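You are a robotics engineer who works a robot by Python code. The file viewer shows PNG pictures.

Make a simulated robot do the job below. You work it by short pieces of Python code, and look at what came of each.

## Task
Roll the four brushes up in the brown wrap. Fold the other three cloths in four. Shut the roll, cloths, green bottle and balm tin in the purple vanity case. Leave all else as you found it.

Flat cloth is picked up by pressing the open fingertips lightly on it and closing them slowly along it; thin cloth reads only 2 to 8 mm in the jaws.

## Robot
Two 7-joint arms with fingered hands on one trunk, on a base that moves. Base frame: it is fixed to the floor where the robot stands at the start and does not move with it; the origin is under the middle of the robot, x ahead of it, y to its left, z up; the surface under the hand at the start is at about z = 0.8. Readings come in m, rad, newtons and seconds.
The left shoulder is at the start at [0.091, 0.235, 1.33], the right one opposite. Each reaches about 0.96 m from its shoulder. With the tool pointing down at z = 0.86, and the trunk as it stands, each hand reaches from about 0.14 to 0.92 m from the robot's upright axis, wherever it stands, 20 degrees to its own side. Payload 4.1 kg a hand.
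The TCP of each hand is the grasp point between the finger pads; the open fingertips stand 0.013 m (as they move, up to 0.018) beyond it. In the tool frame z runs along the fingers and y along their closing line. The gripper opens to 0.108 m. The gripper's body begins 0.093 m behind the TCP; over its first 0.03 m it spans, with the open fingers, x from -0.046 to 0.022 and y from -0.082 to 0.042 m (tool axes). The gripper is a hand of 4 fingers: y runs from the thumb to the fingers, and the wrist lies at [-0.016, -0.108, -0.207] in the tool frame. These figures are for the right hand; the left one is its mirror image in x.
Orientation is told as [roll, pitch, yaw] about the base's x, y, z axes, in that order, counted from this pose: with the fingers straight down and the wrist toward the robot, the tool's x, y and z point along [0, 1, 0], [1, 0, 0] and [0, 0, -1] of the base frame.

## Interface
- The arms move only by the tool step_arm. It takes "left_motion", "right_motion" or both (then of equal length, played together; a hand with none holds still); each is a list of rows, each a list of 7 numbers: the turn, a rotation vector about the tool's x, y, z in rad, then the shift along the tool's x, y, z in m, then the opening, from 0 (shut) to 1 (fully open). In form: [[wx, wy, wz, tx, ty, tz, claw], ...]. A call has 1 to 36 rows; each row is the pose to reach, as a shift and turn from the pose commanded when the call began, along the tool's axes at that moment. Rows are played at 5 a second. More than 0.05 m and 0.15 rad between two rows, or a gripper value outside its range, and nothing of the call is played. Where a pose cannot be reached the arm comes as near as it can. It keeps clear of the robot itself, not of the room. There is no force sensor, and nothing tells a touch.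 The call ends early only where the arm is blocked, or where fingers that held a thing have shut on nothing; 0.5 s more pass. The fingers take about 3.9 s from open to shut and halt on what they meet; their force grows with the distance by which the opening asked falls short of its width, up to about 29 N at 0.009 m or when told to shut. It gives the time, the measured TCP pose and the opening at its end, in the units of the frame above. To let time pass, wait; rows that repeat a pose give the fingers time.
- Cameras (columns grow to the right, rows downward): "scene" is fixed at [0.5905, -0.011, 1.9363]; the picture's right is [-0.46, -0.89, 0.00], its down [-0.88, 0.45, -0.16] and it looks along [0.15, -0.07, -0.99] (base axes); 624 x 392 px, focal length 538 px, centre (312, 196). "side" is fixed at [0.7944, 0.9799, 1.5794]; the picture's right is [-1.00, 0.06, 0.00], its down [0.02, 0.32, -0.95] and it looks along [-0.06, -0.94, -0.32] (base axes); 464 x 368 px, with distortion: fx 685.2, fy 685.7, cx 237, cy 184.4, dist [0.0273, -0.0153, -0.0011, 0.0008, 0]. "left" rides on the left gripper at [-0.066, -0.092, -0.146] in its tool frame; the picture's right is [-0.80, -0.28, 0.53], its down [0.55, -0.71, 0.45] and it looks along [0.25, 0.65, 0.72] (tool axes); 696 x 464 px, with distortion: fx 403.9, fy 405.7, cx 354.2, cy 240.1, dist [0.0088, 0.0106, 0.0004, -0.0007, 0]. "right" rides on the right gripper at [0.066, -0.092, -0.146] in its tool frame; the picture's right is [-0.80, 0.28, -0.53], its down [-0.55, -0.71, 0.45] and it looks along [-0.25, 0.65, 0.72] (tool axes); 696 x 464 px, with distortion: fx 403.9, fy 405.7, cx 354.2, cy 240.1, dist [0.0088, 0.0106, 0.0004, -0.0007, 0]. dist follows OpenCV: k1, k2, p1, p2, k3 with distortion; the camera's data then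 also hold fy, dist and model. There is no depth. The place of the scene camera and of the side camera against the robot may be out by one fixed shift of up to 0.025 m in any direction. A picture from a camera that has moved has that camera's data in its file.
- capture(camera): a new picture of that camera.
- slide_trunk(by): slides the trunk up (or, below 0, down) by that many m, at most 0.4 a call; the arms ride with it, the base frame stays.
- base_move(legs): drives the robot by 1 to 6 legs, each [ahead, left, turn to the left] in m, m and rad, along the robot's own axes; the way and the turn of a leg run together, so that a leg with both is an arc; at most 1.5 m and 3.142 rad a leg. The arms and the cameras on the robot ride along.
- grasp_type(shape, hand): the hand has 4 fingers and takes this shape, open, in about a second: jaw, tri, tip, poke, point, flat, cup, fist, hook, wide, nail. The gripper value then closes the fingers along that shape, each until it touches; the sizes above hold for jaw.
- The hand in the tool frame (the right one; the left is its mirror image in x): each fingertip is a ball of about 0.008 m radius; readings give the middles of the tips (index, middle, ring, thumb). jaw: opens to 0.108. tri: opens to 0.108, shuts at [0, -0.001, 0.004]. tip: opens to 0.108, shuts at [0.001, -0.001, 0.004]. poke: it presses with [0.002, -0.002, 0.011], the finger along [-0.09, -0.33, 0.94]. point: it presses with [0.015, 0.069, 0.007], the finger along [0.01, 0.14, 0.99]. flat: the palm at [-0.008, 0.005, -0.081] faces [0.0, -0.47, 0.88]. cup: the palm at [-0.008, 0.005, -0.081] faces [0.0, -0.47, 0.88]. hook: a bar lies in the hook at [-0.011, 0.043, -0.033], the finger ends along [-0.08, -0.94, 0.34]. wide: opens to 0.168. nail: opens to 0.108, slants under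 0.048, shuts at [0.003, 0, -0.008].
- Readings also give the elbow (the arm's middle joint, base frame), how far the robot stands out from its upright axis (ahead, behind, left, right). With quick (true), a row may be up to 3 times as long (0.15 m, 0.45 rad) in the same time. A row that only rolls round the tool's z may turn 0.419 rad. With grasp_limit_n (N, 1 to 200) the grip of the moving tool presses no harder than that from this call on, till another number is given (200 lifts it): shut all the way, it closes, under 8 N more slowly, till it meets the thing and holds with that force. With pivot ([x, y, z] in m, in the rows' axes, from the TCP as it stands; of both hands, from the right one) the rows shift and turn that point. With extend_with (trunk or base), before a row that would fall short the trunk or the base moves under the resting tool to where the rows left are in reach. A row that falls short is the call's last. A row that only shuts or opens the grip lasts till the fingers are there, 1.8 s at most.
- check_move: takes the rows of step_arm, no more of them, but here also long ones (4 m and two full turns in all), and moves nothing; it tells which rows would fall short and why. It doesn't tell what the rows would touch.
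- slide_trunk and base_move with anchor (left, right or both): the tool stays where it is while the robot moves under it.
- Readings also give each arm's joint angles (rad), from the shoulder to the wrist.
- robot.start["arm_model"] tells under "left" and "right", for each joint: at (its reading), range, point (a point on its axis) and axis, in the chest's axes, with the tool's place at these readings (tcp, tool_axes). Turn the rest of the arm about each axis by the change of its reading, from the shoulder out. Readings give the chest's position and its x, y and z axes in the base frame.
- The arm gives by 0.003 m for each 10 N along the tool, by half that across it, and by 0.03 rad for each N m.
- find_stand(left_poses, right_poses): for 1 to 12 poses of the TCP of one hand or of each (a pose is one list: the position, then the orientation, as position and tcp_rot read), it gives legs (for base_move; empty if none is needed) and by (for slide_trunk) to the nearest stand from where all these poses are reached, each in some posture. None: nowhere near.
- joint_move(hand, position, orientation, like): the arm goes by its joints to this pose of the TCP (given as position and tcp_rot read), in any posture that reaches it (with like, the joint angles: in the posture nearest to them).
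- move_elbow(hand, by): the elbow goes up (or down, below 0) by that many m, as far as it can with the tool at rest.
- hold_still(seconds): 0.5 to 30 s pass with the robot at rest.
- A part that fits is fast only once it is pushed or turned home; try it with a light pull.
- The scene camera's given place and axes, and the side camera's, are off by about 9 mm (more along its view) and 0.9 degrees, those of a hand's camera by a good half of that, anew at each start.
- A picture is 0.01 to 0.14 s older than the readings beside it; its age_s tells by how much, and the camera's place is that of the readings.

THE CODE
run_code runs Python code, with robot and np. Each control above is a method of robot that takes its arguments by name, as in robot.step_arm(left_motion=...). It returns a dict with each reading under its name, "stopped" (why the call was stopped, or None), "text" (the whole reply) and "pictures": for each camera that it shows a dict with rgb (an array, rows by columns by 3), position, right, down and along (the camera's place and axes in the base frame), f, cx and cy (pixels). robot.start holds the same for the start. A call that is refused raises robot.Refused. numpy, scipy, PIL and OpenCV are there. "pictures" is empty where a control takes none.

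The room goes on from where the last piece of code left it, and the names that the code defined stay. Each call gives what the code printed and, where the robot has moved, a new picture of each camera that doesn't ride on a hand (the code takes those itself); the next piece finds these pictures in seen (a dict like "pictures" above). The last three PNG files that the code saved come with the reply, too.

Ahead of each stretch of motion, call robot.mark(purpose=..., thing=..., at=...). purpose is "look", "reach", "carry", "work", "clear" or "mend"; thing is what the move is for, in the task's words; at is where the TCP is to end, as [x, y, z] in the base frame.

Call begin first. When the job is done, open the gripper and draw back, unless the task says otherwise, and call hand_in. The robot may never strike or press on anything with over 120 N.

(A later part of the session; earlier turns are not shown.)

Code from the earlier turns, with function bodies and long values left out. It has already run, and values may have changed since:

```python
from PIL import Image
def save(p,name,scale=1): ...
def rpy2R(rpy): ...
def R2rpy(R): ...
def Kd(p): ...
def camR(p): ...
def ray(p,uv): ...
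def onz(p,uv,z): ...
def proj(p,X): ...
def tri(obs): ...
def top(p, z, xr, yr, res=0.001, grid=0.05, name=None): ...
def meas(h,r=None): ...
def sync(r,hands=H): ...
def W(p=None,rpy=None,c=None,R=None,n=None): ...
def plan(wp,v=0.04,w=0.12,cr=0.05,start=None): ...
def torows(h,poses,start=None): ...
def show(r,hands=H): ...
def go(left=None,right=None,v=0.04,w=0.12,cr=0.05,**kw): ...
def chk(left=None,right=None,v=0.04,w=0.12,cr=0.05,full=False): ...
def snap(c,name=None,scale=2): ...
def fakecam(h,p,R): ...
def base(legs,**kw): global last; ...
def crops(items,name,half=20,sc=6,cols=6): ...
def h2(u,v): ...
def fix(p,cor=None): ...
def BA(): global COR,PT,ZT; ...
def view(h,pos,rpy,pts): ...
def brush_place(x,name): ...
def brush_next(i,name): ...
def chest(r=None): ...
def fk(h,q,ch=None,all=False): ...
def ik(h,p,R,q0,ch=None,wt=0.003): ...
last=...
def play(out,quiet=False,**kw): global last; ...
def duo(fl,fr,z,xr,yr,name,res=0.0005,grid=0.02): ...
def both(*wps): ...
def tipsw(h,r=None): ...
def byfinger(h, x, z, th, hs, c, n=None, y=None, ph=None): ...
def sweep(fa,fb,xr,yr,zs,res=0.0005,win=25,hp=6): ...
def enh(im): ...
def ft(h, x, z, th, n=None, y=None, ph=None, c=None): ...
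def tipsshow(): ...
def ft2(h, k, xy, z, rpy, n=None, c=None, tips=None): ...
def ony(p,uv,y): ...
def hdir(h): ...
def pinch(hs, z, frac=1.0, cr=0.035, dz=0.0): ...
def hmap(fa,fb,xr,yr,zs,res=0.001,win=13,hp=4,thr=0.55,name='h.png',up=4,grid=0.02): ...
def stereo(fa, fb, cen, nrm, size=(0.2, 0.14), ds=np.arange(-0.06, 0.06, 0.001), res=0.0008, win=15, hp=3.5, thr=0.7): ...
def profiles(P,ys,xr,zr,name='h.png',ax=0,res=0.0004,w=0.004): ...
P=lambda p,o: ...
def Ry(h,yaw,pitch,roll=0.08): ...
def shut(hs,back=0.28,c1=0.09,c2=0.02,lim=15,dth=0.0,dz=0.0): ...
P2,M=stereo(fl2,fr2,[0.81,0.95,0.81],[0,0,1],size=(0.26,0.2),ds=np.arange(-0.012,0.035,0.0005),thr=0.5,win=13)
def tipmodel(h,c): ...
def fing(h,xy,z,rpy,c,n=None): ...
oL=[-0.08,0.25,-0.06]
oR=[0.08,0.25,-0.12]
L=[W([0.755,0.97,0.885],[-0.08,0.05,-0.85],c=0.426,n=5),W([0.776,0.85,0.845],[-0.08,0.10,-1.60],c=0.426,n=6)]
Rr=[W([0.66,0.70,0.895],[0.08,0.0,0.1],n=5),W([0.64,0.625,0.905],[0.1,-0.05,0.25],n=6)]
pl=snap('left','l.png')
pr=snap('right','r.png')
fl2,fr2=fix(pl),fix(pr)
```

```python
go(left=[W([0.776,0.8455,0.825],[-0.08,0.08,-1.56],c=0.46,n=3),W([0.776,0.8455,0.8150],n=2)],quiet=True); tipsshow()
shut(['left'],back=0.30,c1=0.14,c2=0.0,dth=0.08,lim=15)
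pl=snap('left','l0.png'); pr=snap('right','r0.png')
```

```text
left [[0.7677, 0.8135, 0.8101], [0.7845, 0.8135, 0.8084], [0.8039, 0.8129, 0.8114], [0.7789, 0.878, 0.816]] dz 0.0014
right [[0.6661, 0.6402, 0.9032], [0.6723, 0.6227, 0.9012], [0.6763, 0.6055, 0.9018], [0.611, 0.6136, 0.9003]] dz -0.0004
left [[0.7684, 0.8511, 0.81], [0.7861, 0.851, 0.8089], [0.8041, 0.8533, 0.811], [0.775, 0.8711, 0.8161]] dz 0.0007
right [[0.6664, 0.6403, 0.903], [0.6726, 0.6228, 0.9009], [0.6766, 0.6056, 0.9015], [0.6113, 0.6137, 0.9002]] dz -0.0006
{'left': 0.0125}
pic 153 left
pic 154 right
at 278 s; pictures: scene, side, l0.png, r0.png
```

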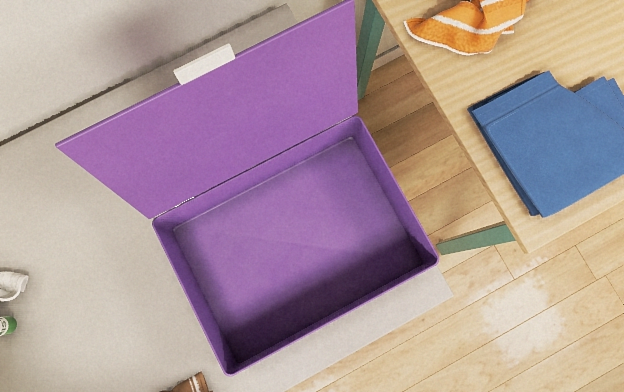

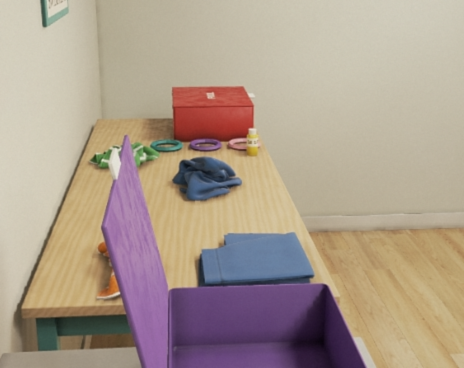

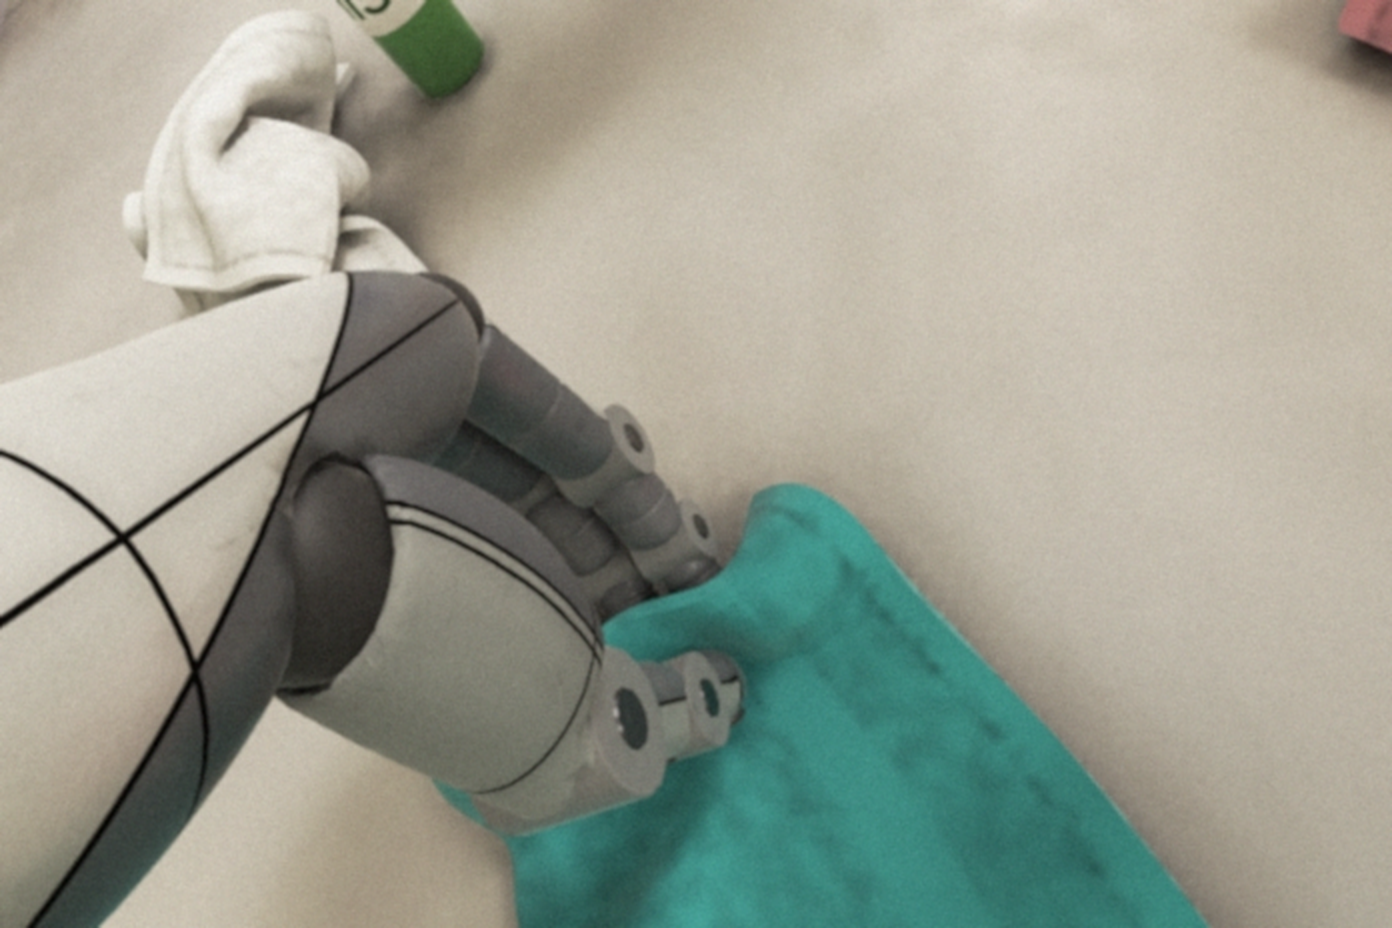

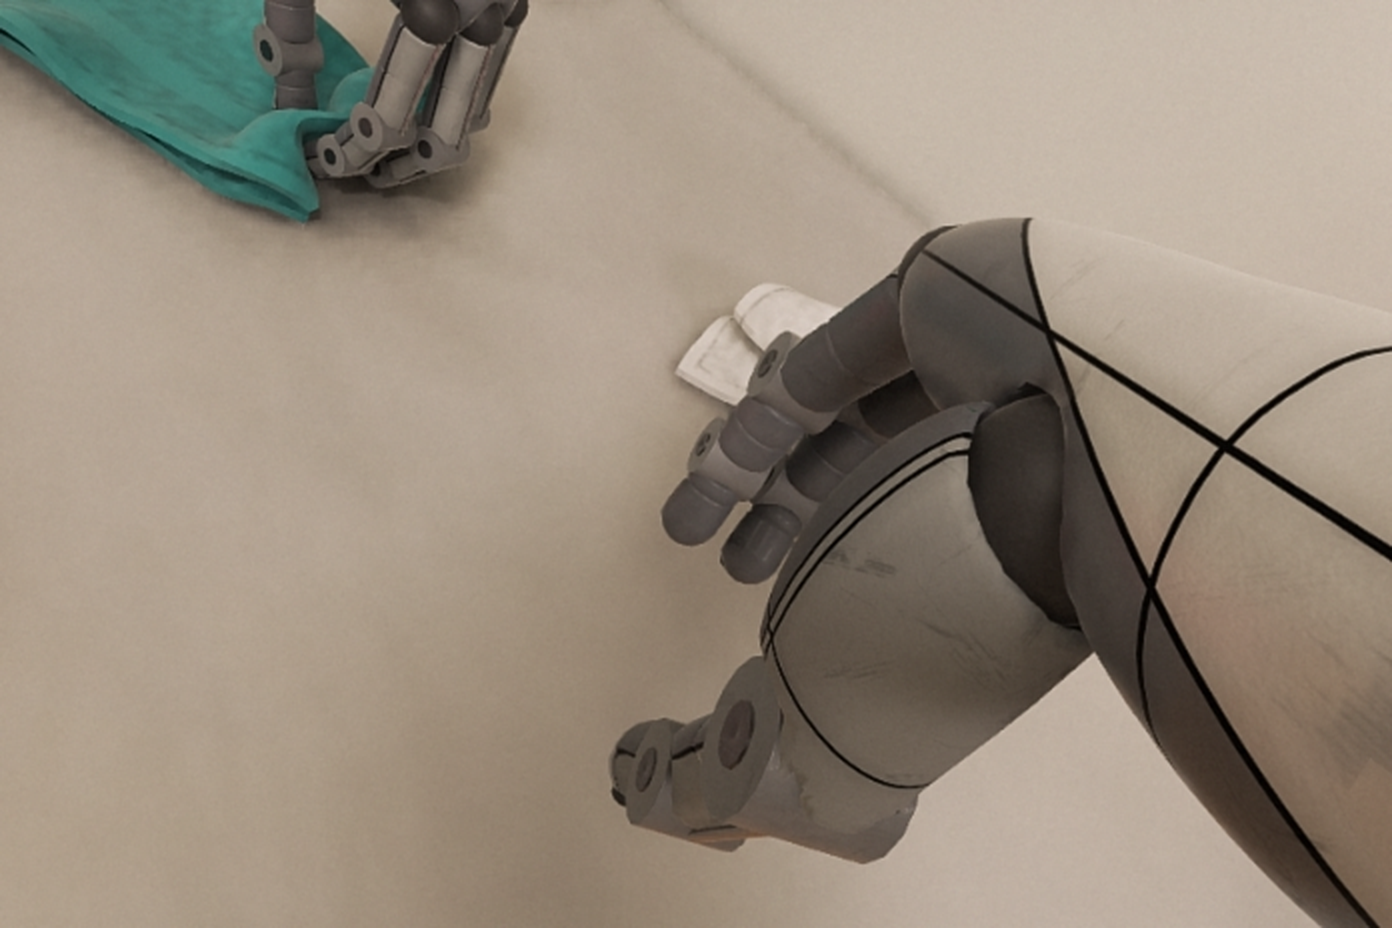

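```python
robot.mark(purpose='work',thing='teal cloth',at=[0.775,0.875,0.85])
go(left=[W([0.775,0.874,0.85],[-0.08,0.05,-1.55],n=4)],quiet=True); tipsshow(); print(last['left_width'])
pl=snap('left','l0.png'); pr=snap('right')
Image.fromarray(pr['rgb'][0:150,0:300]).resize((1200,600),Image.BICUBIC).save('r0.png')
```

```text
left [[0.7666, 0.8625, 0.8448], [0.7856, 0.8618, 0.844], [0.8041, 0.8675, 0.8476], [0.7743, 0.8821, 0.848]] dz -0.0001
right [[0.6665, 0.6404, 0.903], [0.6727, 0.6229, 0.9009], [0.6767, 0.6057, 0.9015], [0.6114, 0.6138, 0.9002]] dz -0.0006
0.0084
pic 155 left
pic 156 right
at 279 s; pictures: scene, side, l0.png, r0.png
```

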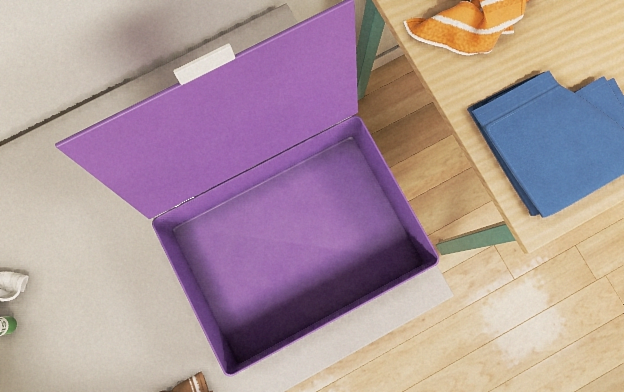

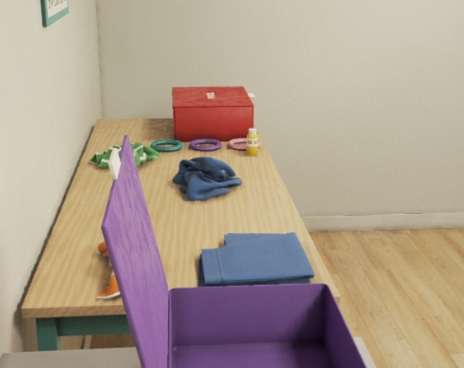

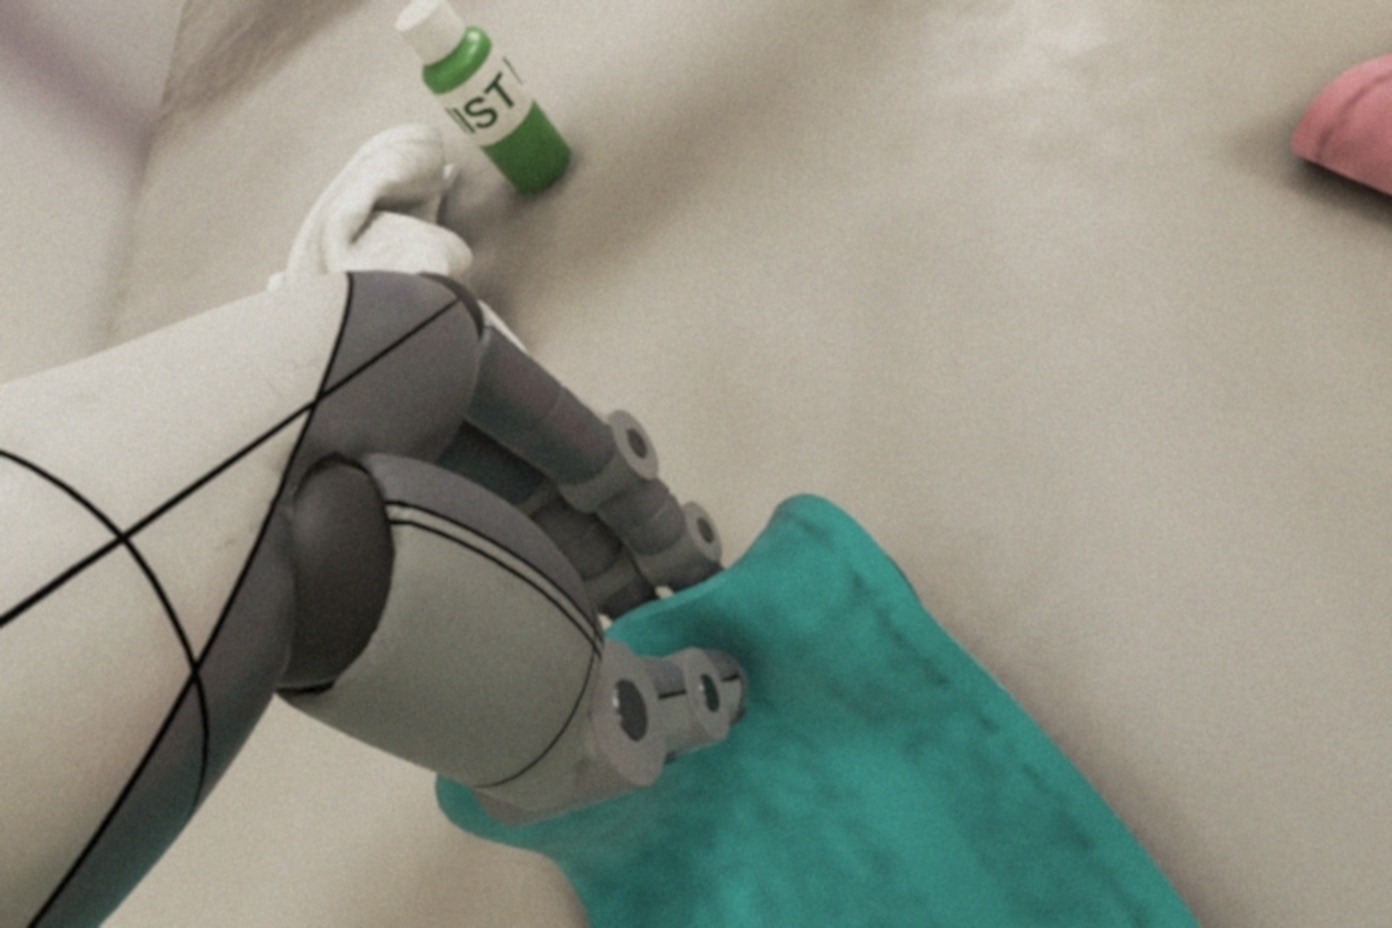

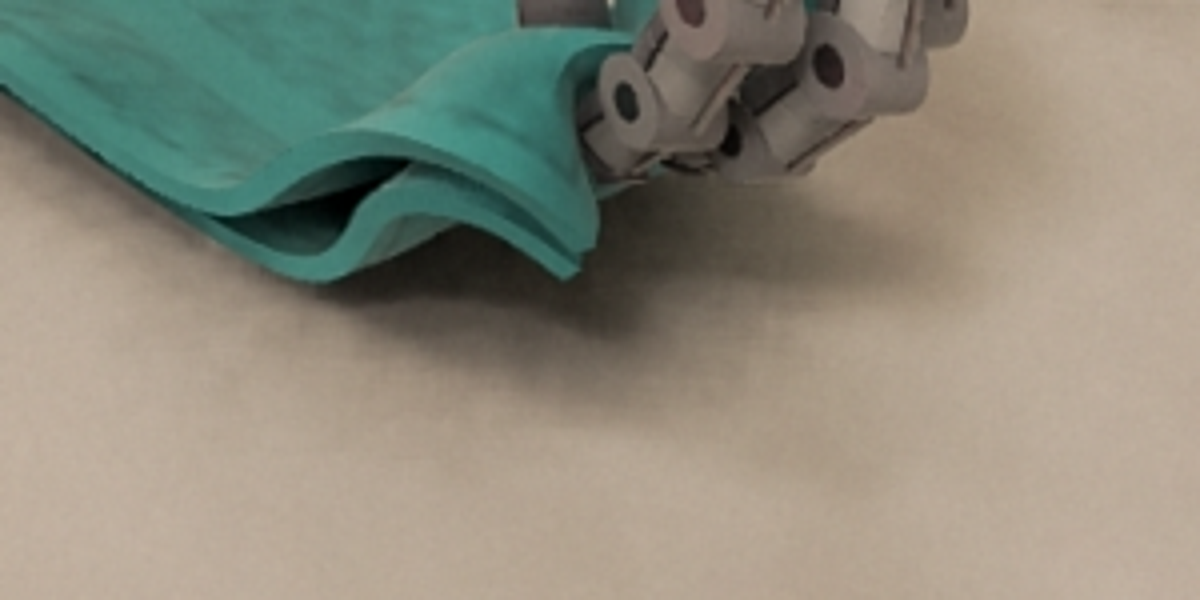

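```python
robot.mark(purpose='work',thing='teal cloth',at=[0.762,1.005,0.87])
L=[W([0.773,0.90,0.874],[-0.08,-0.04,-1.53],n=2),W([0.768,0.95,0.890],[-0.08,-0.2,-1.49],n=3),W([0.761,1.005,0.872],[-0.08,-0.40,-1.45],n=4)]
r=chk(left=L)
go(left=L,quiet=True); tipsshow(); print(last['left_width'])
pl=snap('left','l.png'); pr=snap('right','r.png')
fl2,fr2=fix(pl),fix(pr)
duo(fl2,fr2,0.809,(0.66,0.88),(0.88,1.12),'e.png')
```

```text
9 rows: every row is in reach
left fingertips at the last pose, as now bent (base frame): [[0.754, 0.992, 0.873], [0.772, 0.994, 0.872], [0.79, 1.002, 0.872], [0.759, 1.012, 0.867]]
left [[0.7539, 0.9912, 0.8729], [0.7718, 0.9927, 0.8714], [0.7895, 1.0038, 0.8718], [0.7587, 1.01, 0.868]] dz -0.0001
right [[0.6665, 0.6407, 0.903], [0.6727, 0.6233, 0.901], [0.6767, 0.606, 0.9016], [0.6114, 0.6142, 0.9002]] dz -0.0006
0.0061
pic 157 left
pic 158 right
at 282 s; pictures: scene, side, l.png, r.png, e.png
```

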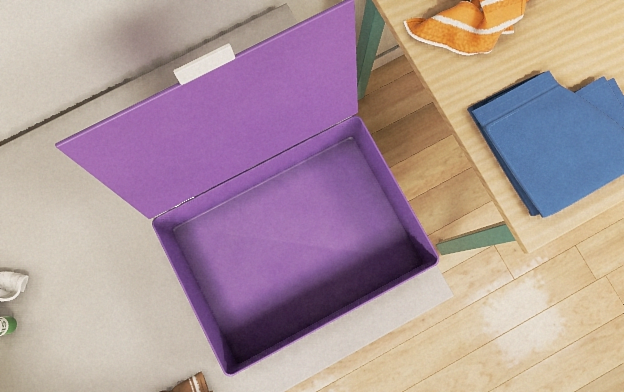

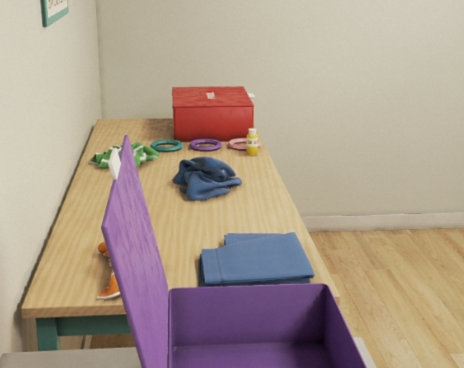

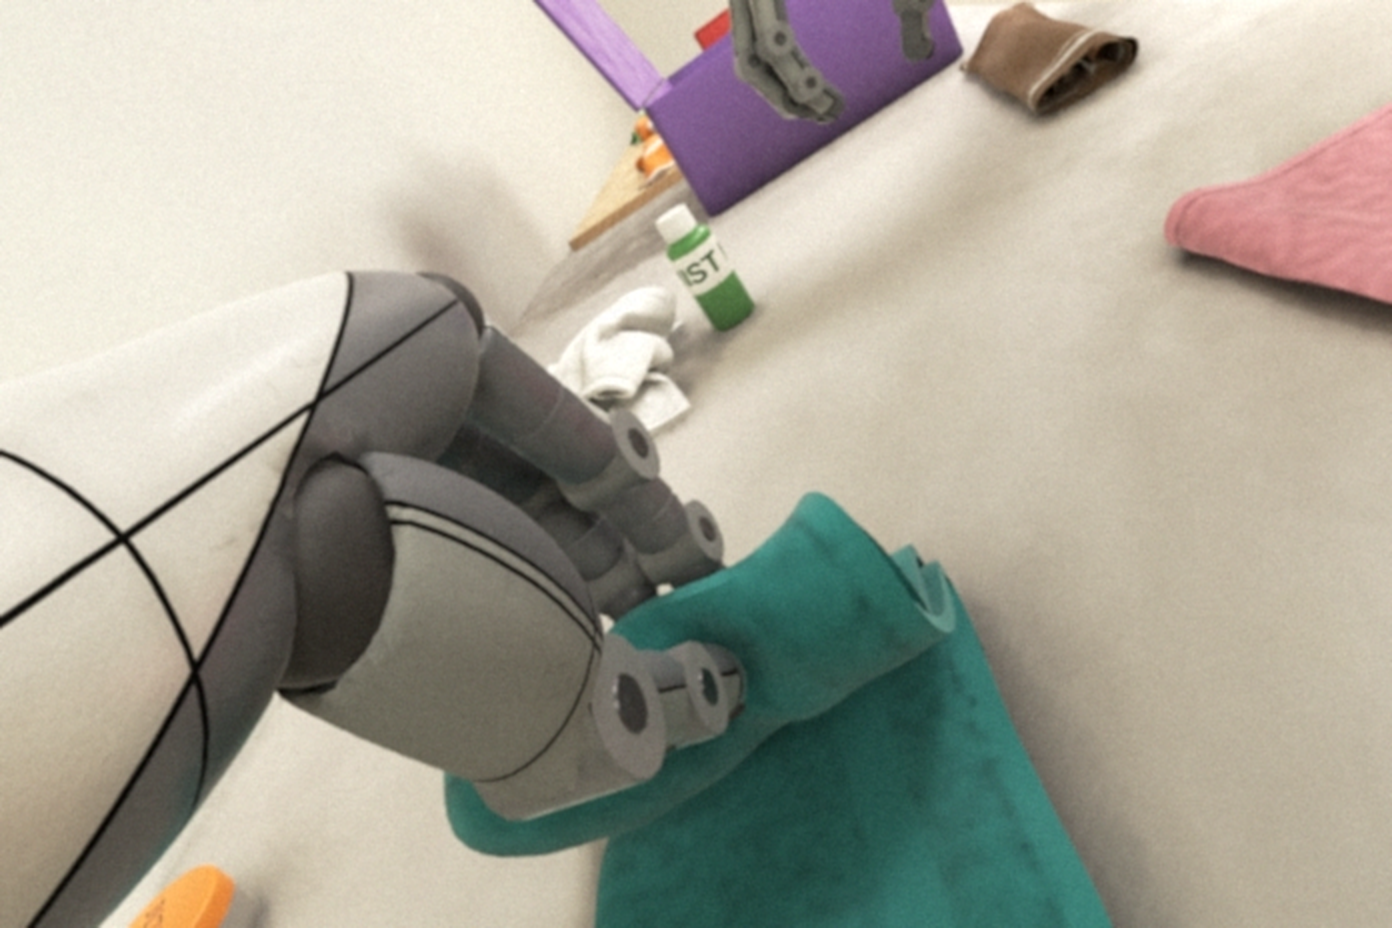

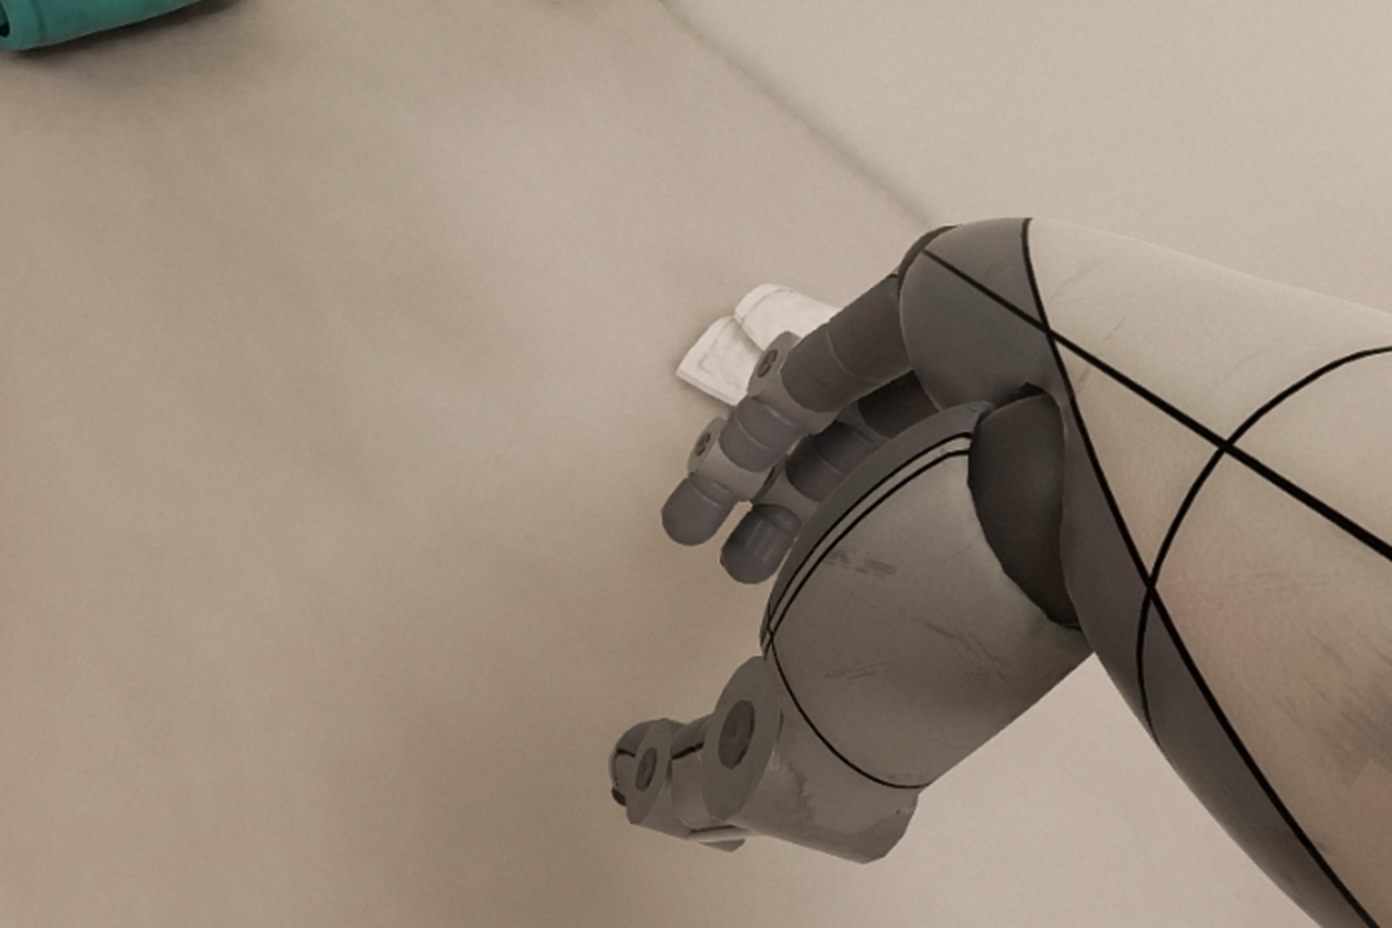

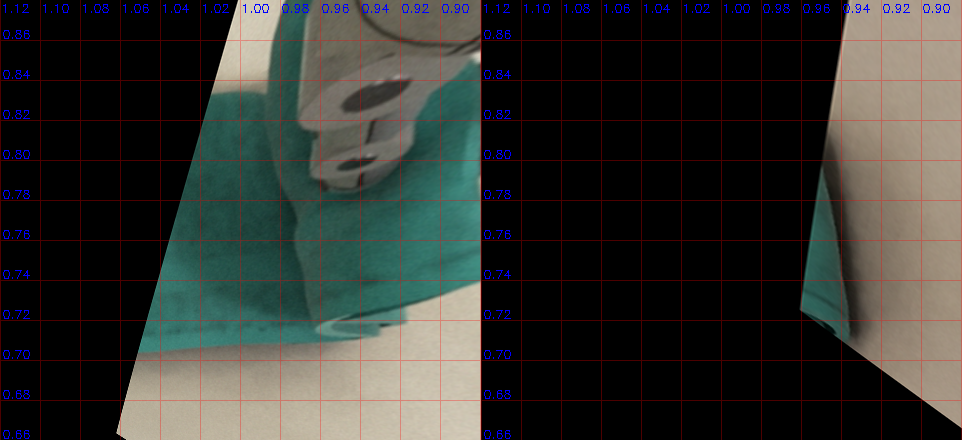

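```python
L=[W([0.758,1.020,0.853],[-0.06,-0.58,-1.44],n=3),W([0.757,1.026,0.835],[-0.05,-0.72,-1.43],n=3)]
r=chk(left=L)
robot.mark(purpose='work',thing='teal cloth',at=[0.757,1.026,0.835])
go(left=L,quiet=True); tipsshow(); print(last['left_width'],last['left_elbow'])
pl=snap('left','l.png')
fl2=fix(pl)
top(fl2,0.809,(0.66,0.88),(0.90,1.14),res=0.0004,grid=0.02,name='e.png');
```

```text
6 rows: every row is in reach
left fingertips at the last pose, as now bent (base frame): [[0.75, 1.013, 0.84], [0.769, 1.015, 0.839], [0.786, 1.026, 0.837], [0.755, 1.029, 0.829]]
left [[0.7501, 1.0132, 0.8403], [0.7671, 1.0148, 0.8395], [0.7853, 1.0263, 0.8373], [0.7546, 1.03, 0.8308]] dz 0.0002
right [[0.6665, 0.641, 0.9031], [0.6727, 0.6236, 0.9011], [0.6767, 0.6063, 0.9017], [0.6114, 0.6145, 0.9003]] dz -0.0005
0.0053 [0.461, 1.335, 1.078]
pic 159 left
at 283 s; pictures: scene, side, l.png, e.png
```

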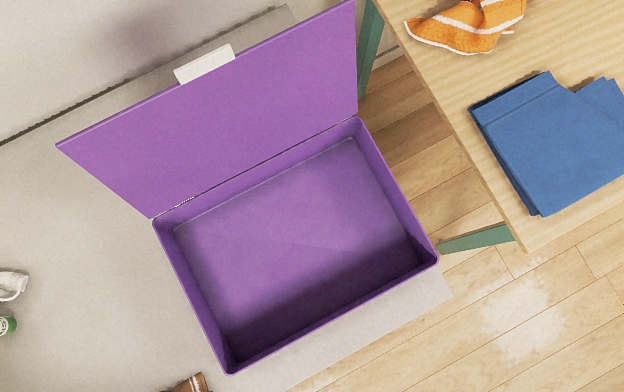

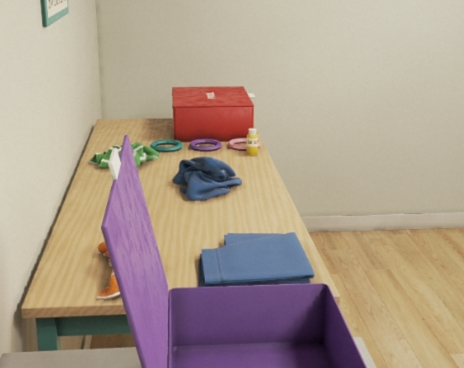

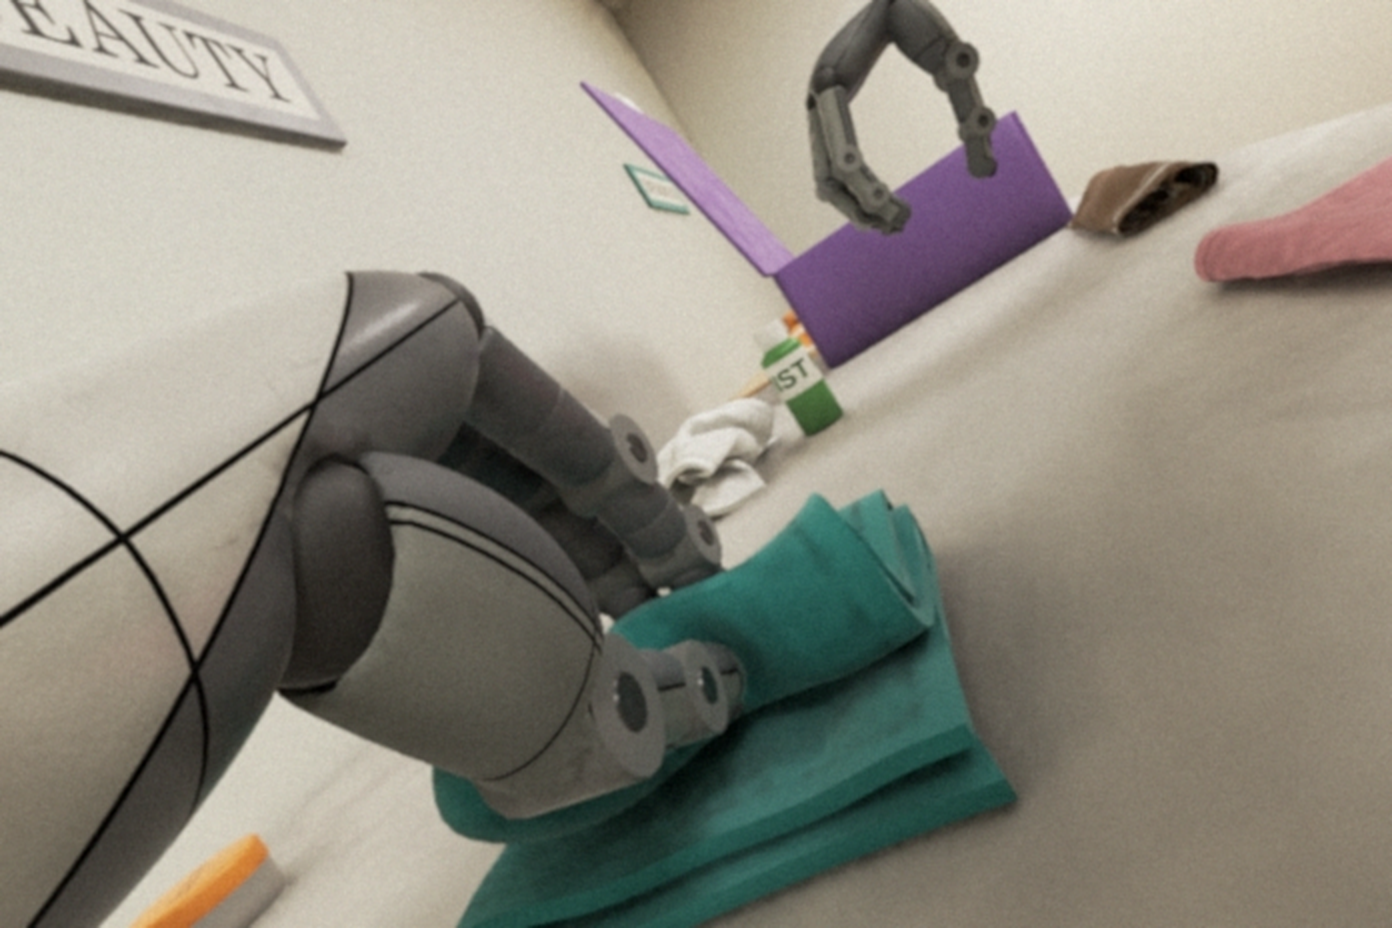

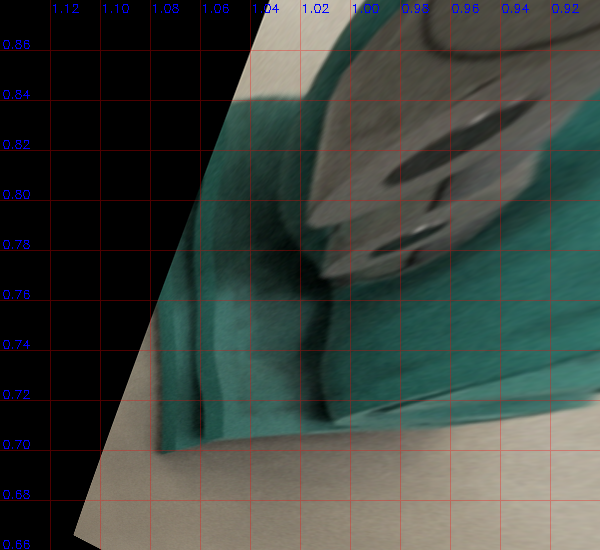

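```python
robot.mark(purpose='clear',thing='teal cloth',at=[0.74,1.07,0.89])
L=[fing('left',(0.767,1.017),0.838,[-0.05,-0.62,-1.43],0.13,n=3),fing('left',(0.766,1.027),0.837,[-0.06,-0.38,-1.43],0.28,n=3),fing('left',(0.760,1.072),0.838,[-0.06,-0.33,-1.43],0.30,n=4),W([0.735,1.075,0.90],[-0.08,0.0,-1.45],c=0.36,n=4)]
r=chk(left=L)
go(left=L,quiet=True); tipsshow()
pl=snap('left','l.png')
fl2=fix(pl)
top(fl2,0.818,(0.66,0.88),(0.90,1.14),res=0.0004,grid=0.02,name='e.png');
```

```text
15 rows: every row is in reach
left fingertips at the last pose, as now bent (base frame): [[0.727, 1.061, 0.896], [0.745, 1.064, 0.894], [0.764, 1.074, 0.898], [0.732, 1.081, 0.899]]
left [[0.7282, 1.0489, 0.8974], [0.7482, 1.0502, 0.8959], [0.7664, 1.053, 0.8984], [0.7337, 1.1037, 0.8964]] dz 0.0004
right [[0.6666, 0.641, 0.903], [0.6728, 0.6235, 0.901], [0.6768, 0.6063, 0.9016], [0.6115, 0.6144, 0.9002]] dz -0.0006
pic 160 left
at 287 s; pictures: scene, side, l.png, e.png
```

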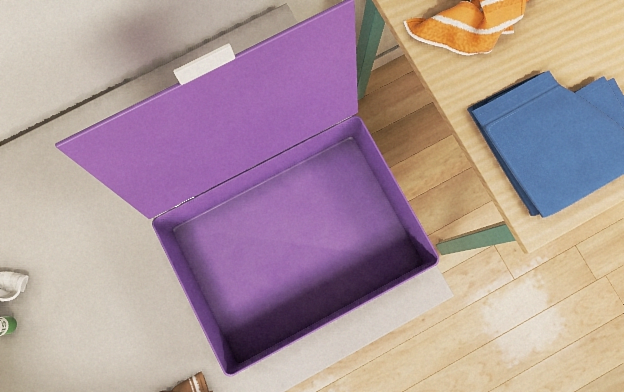

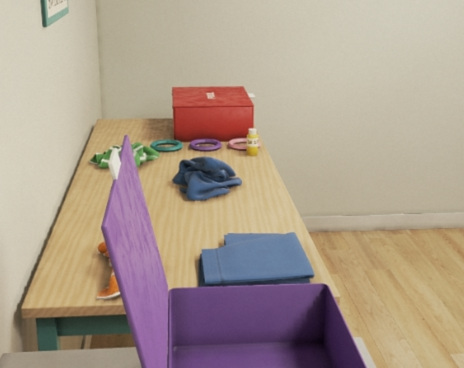

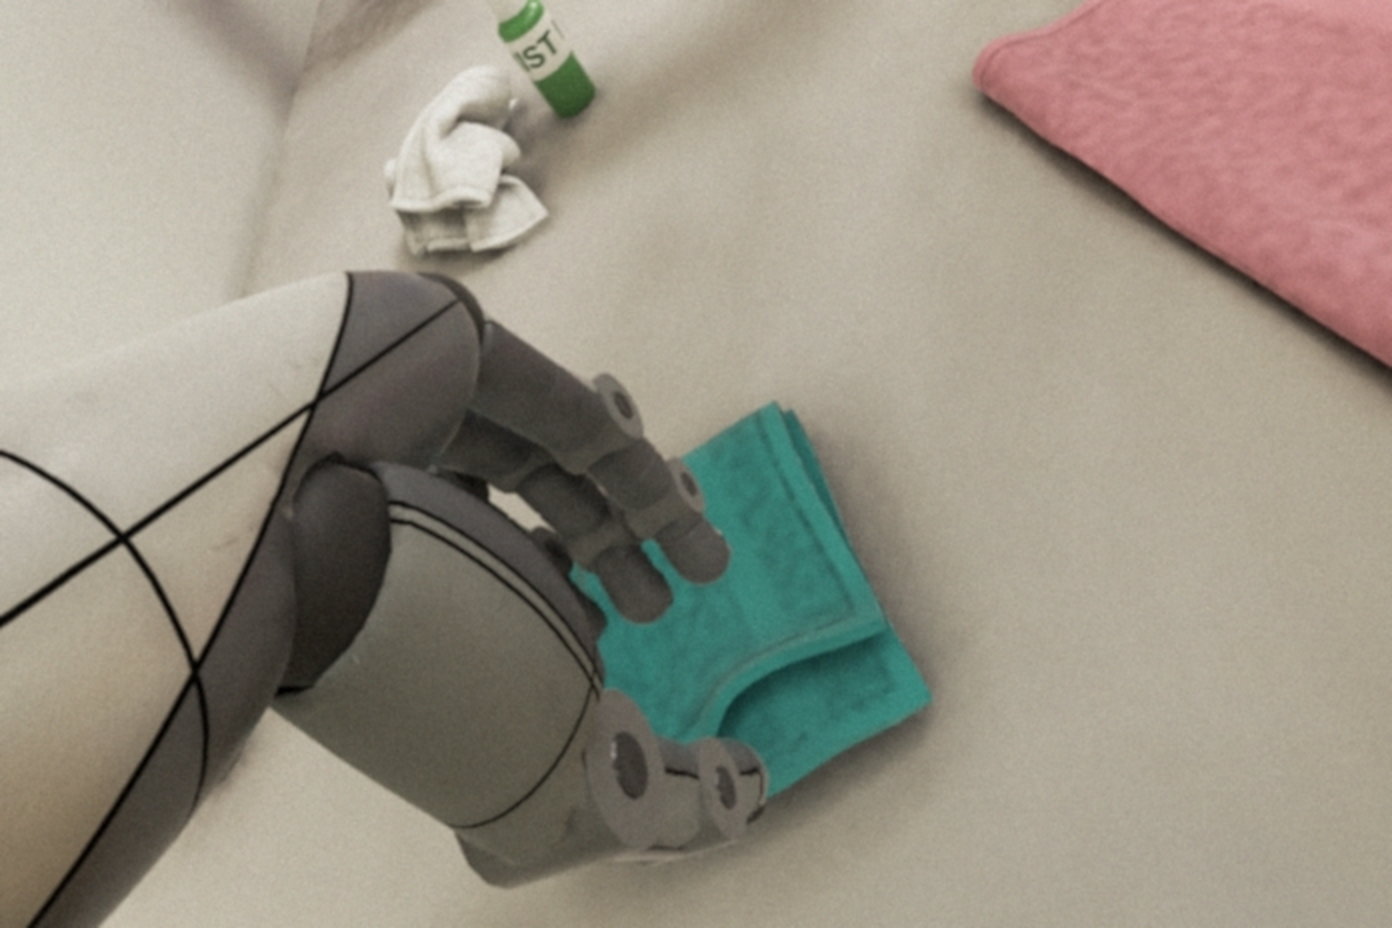

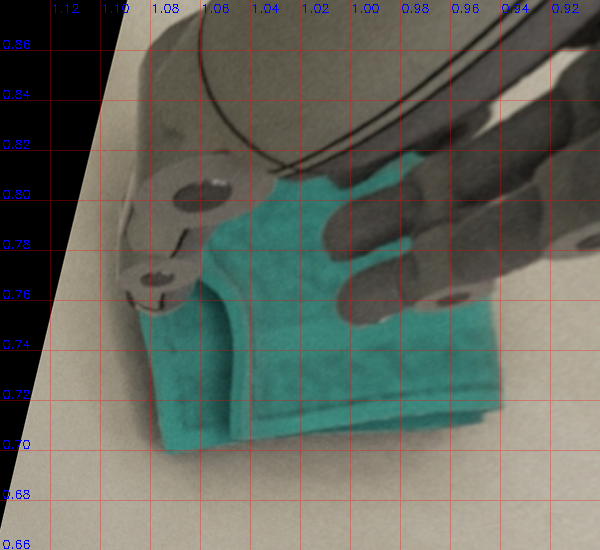

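```python
robot.mark(purpose='reach',thing='pink cloth',at=[0.516,0.807,0.817])
L=[W([0.59,0.89,0.895],[-0.08,0.05,-1.5],c=0.46),W([0.517,0.808,0.845],[-0.08,0.08,-1.52],c=0.46,n=4)]
r=chk(left=L)
go(left=L,quiet=True); tipsshow()
pl=snap('left','l.png'); pr=snap('right','r.png')
fl2,fr2=fix(pl),fix(pr)
duo(fl2,fr2,0.809,(0.40,0.64),(0.72,0.96),'e.png')
```

```text
11 rows: every row is in reach
left fingertips at the last pose, as now bent (base frame): [[0.509, 0.781, 0.839], [0.528, 0.782, 0.838], [0.547, 0.783, 0.84], [0.518, 0.836, 0.843]]
left [[0.5088, 0.7759, 0.8395], [0.528, 0.7763, 0.8379], [0.5462, 0.7761, 0.84], [0.5182, 0.8405, 0.8448]] dz 0.0002
right [[0.6666, 0.6403, 0.9028], [0.6728, 0.6228, 0.9007], [0.6768, 0.6056, 0.9013], [0.6115, 0.6137, 0.9]] dz -0.0008
pic 161 left
pic 162 right
at 289 s; pictures: scene, side, l.png, r.png, e.png
```

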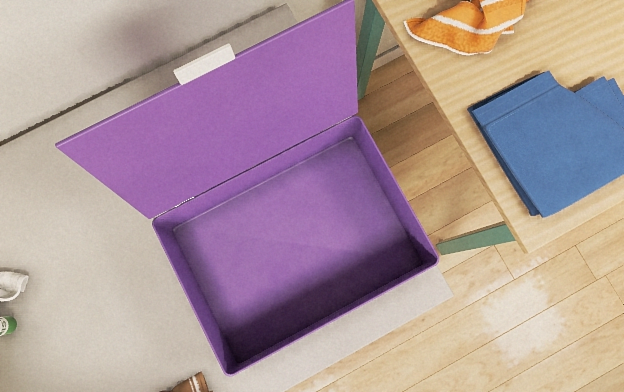

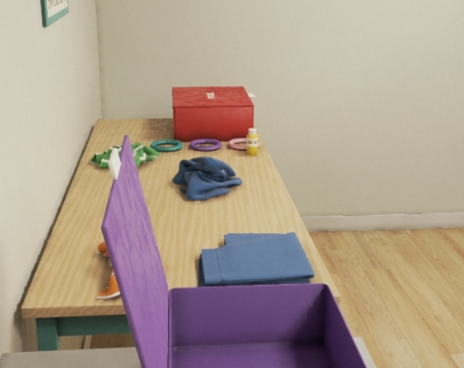

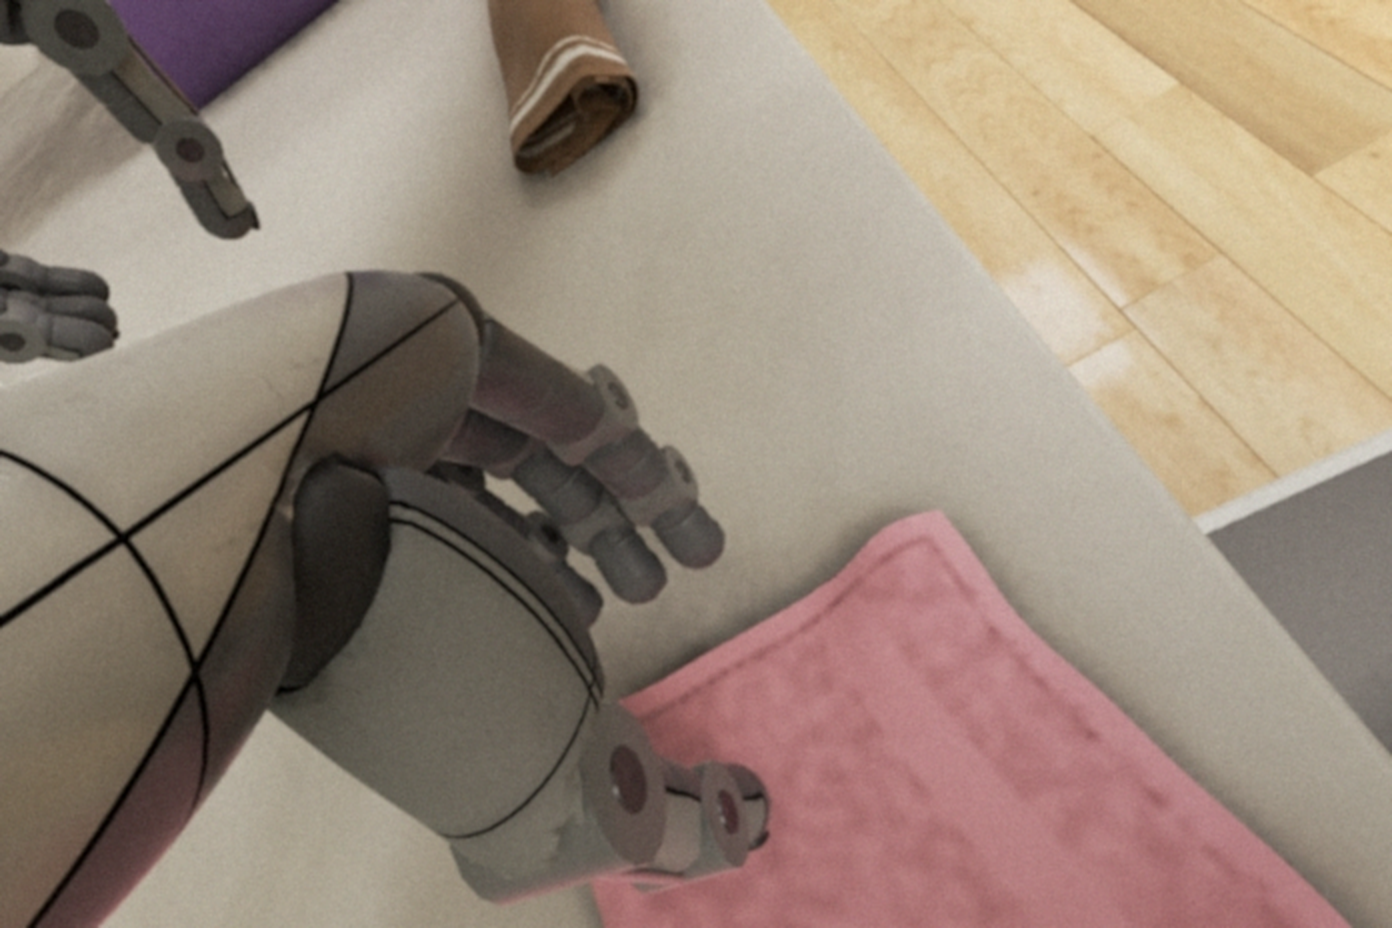

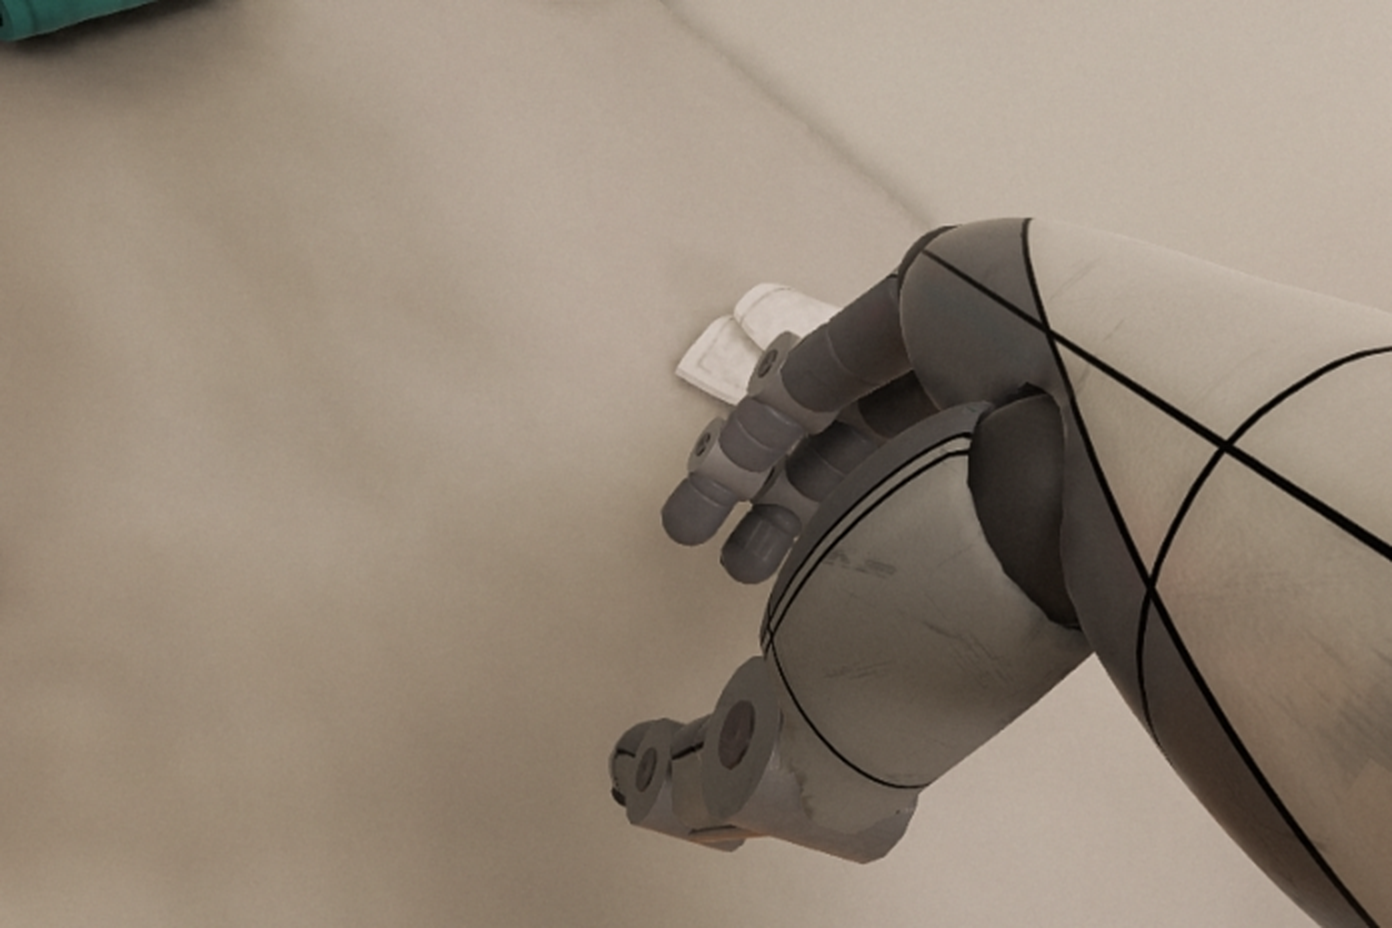

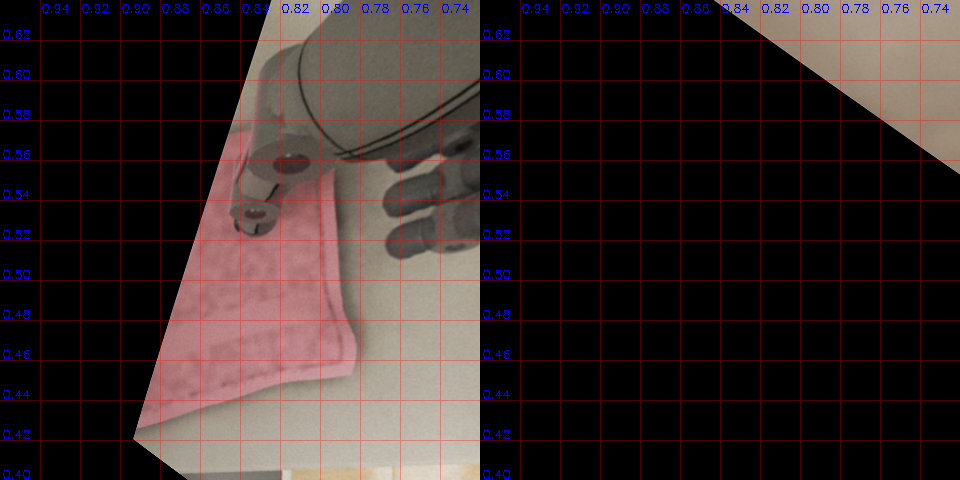

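```python
go(left=[W([0.514,0.8125,0.825],[-0.08,0.08,-1.52],c=0.46,n=3),W([0.514,0.8125,0.8148],n=2)],quiet=True); tipsshow()
shut(['left'],back=0.30,c1=0.14,c2=0.0,dth=0.08,lim=15)
pl=snap('left','l0.png')
robot.mark(purpose='work',thing='pink cloth',at=[0.511,0.841,0.85])
go(left=[W([0.511,0.841,0.85],[-0.08,0.05,-1.51],n=4)],quiet=True); tipsshow(); print(last['left_width'])
pl=snap('left','l.png')
```

```text
left [[0.5059, 0.7799, 0.8108], [0.5256, 0.7819, 0.8087], [0.5433, 0.7801, 0.8114], [0.5154, 0.8459, 0.8159]] dz 0.0016
right [[0.6662, 0.6403, 0.9029], [0.6724, 0.6228, 0.9008], [0.6764, 0.6056, 0.9014], [0.6111, 0.6137, 0.9001]] dz -0.0007
left [[0.5047, 0.8184, 0.8111], [0.5228, 0.8184, 0.8095], [0.5419, 0.8226, 0.8125], [0.5109, 0.8378, 0.815]] dz 0.0011
right [[0.6664, 0.6403, 0.9029], [0.6726, 0.6228, 0.9008], [0.6766, 0.6056, 0.9014], [0.6113, 0.6137, 0.9001]] dz -0.0007
{'left': 0.0084}
pic 163 left
left [[0.5023, 0.8307, 0.8468], [0.5211, 0.8304, 0.8458], [0.5396, 0.838, 0.8473], [0.5092, 0.8484, 0.849]] dz 0.0006
right [[0.6664, 0.6403, 0.903], [0.6726, 0.6228, 0.9009], [0.6766, 0.6056, 0.9015], [0.6113, 0.6137, 0.9002]] dz -0.0006
0.0061
pic 164 left
at 296 s; pictures: scene, side, l0.png, l.png
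```

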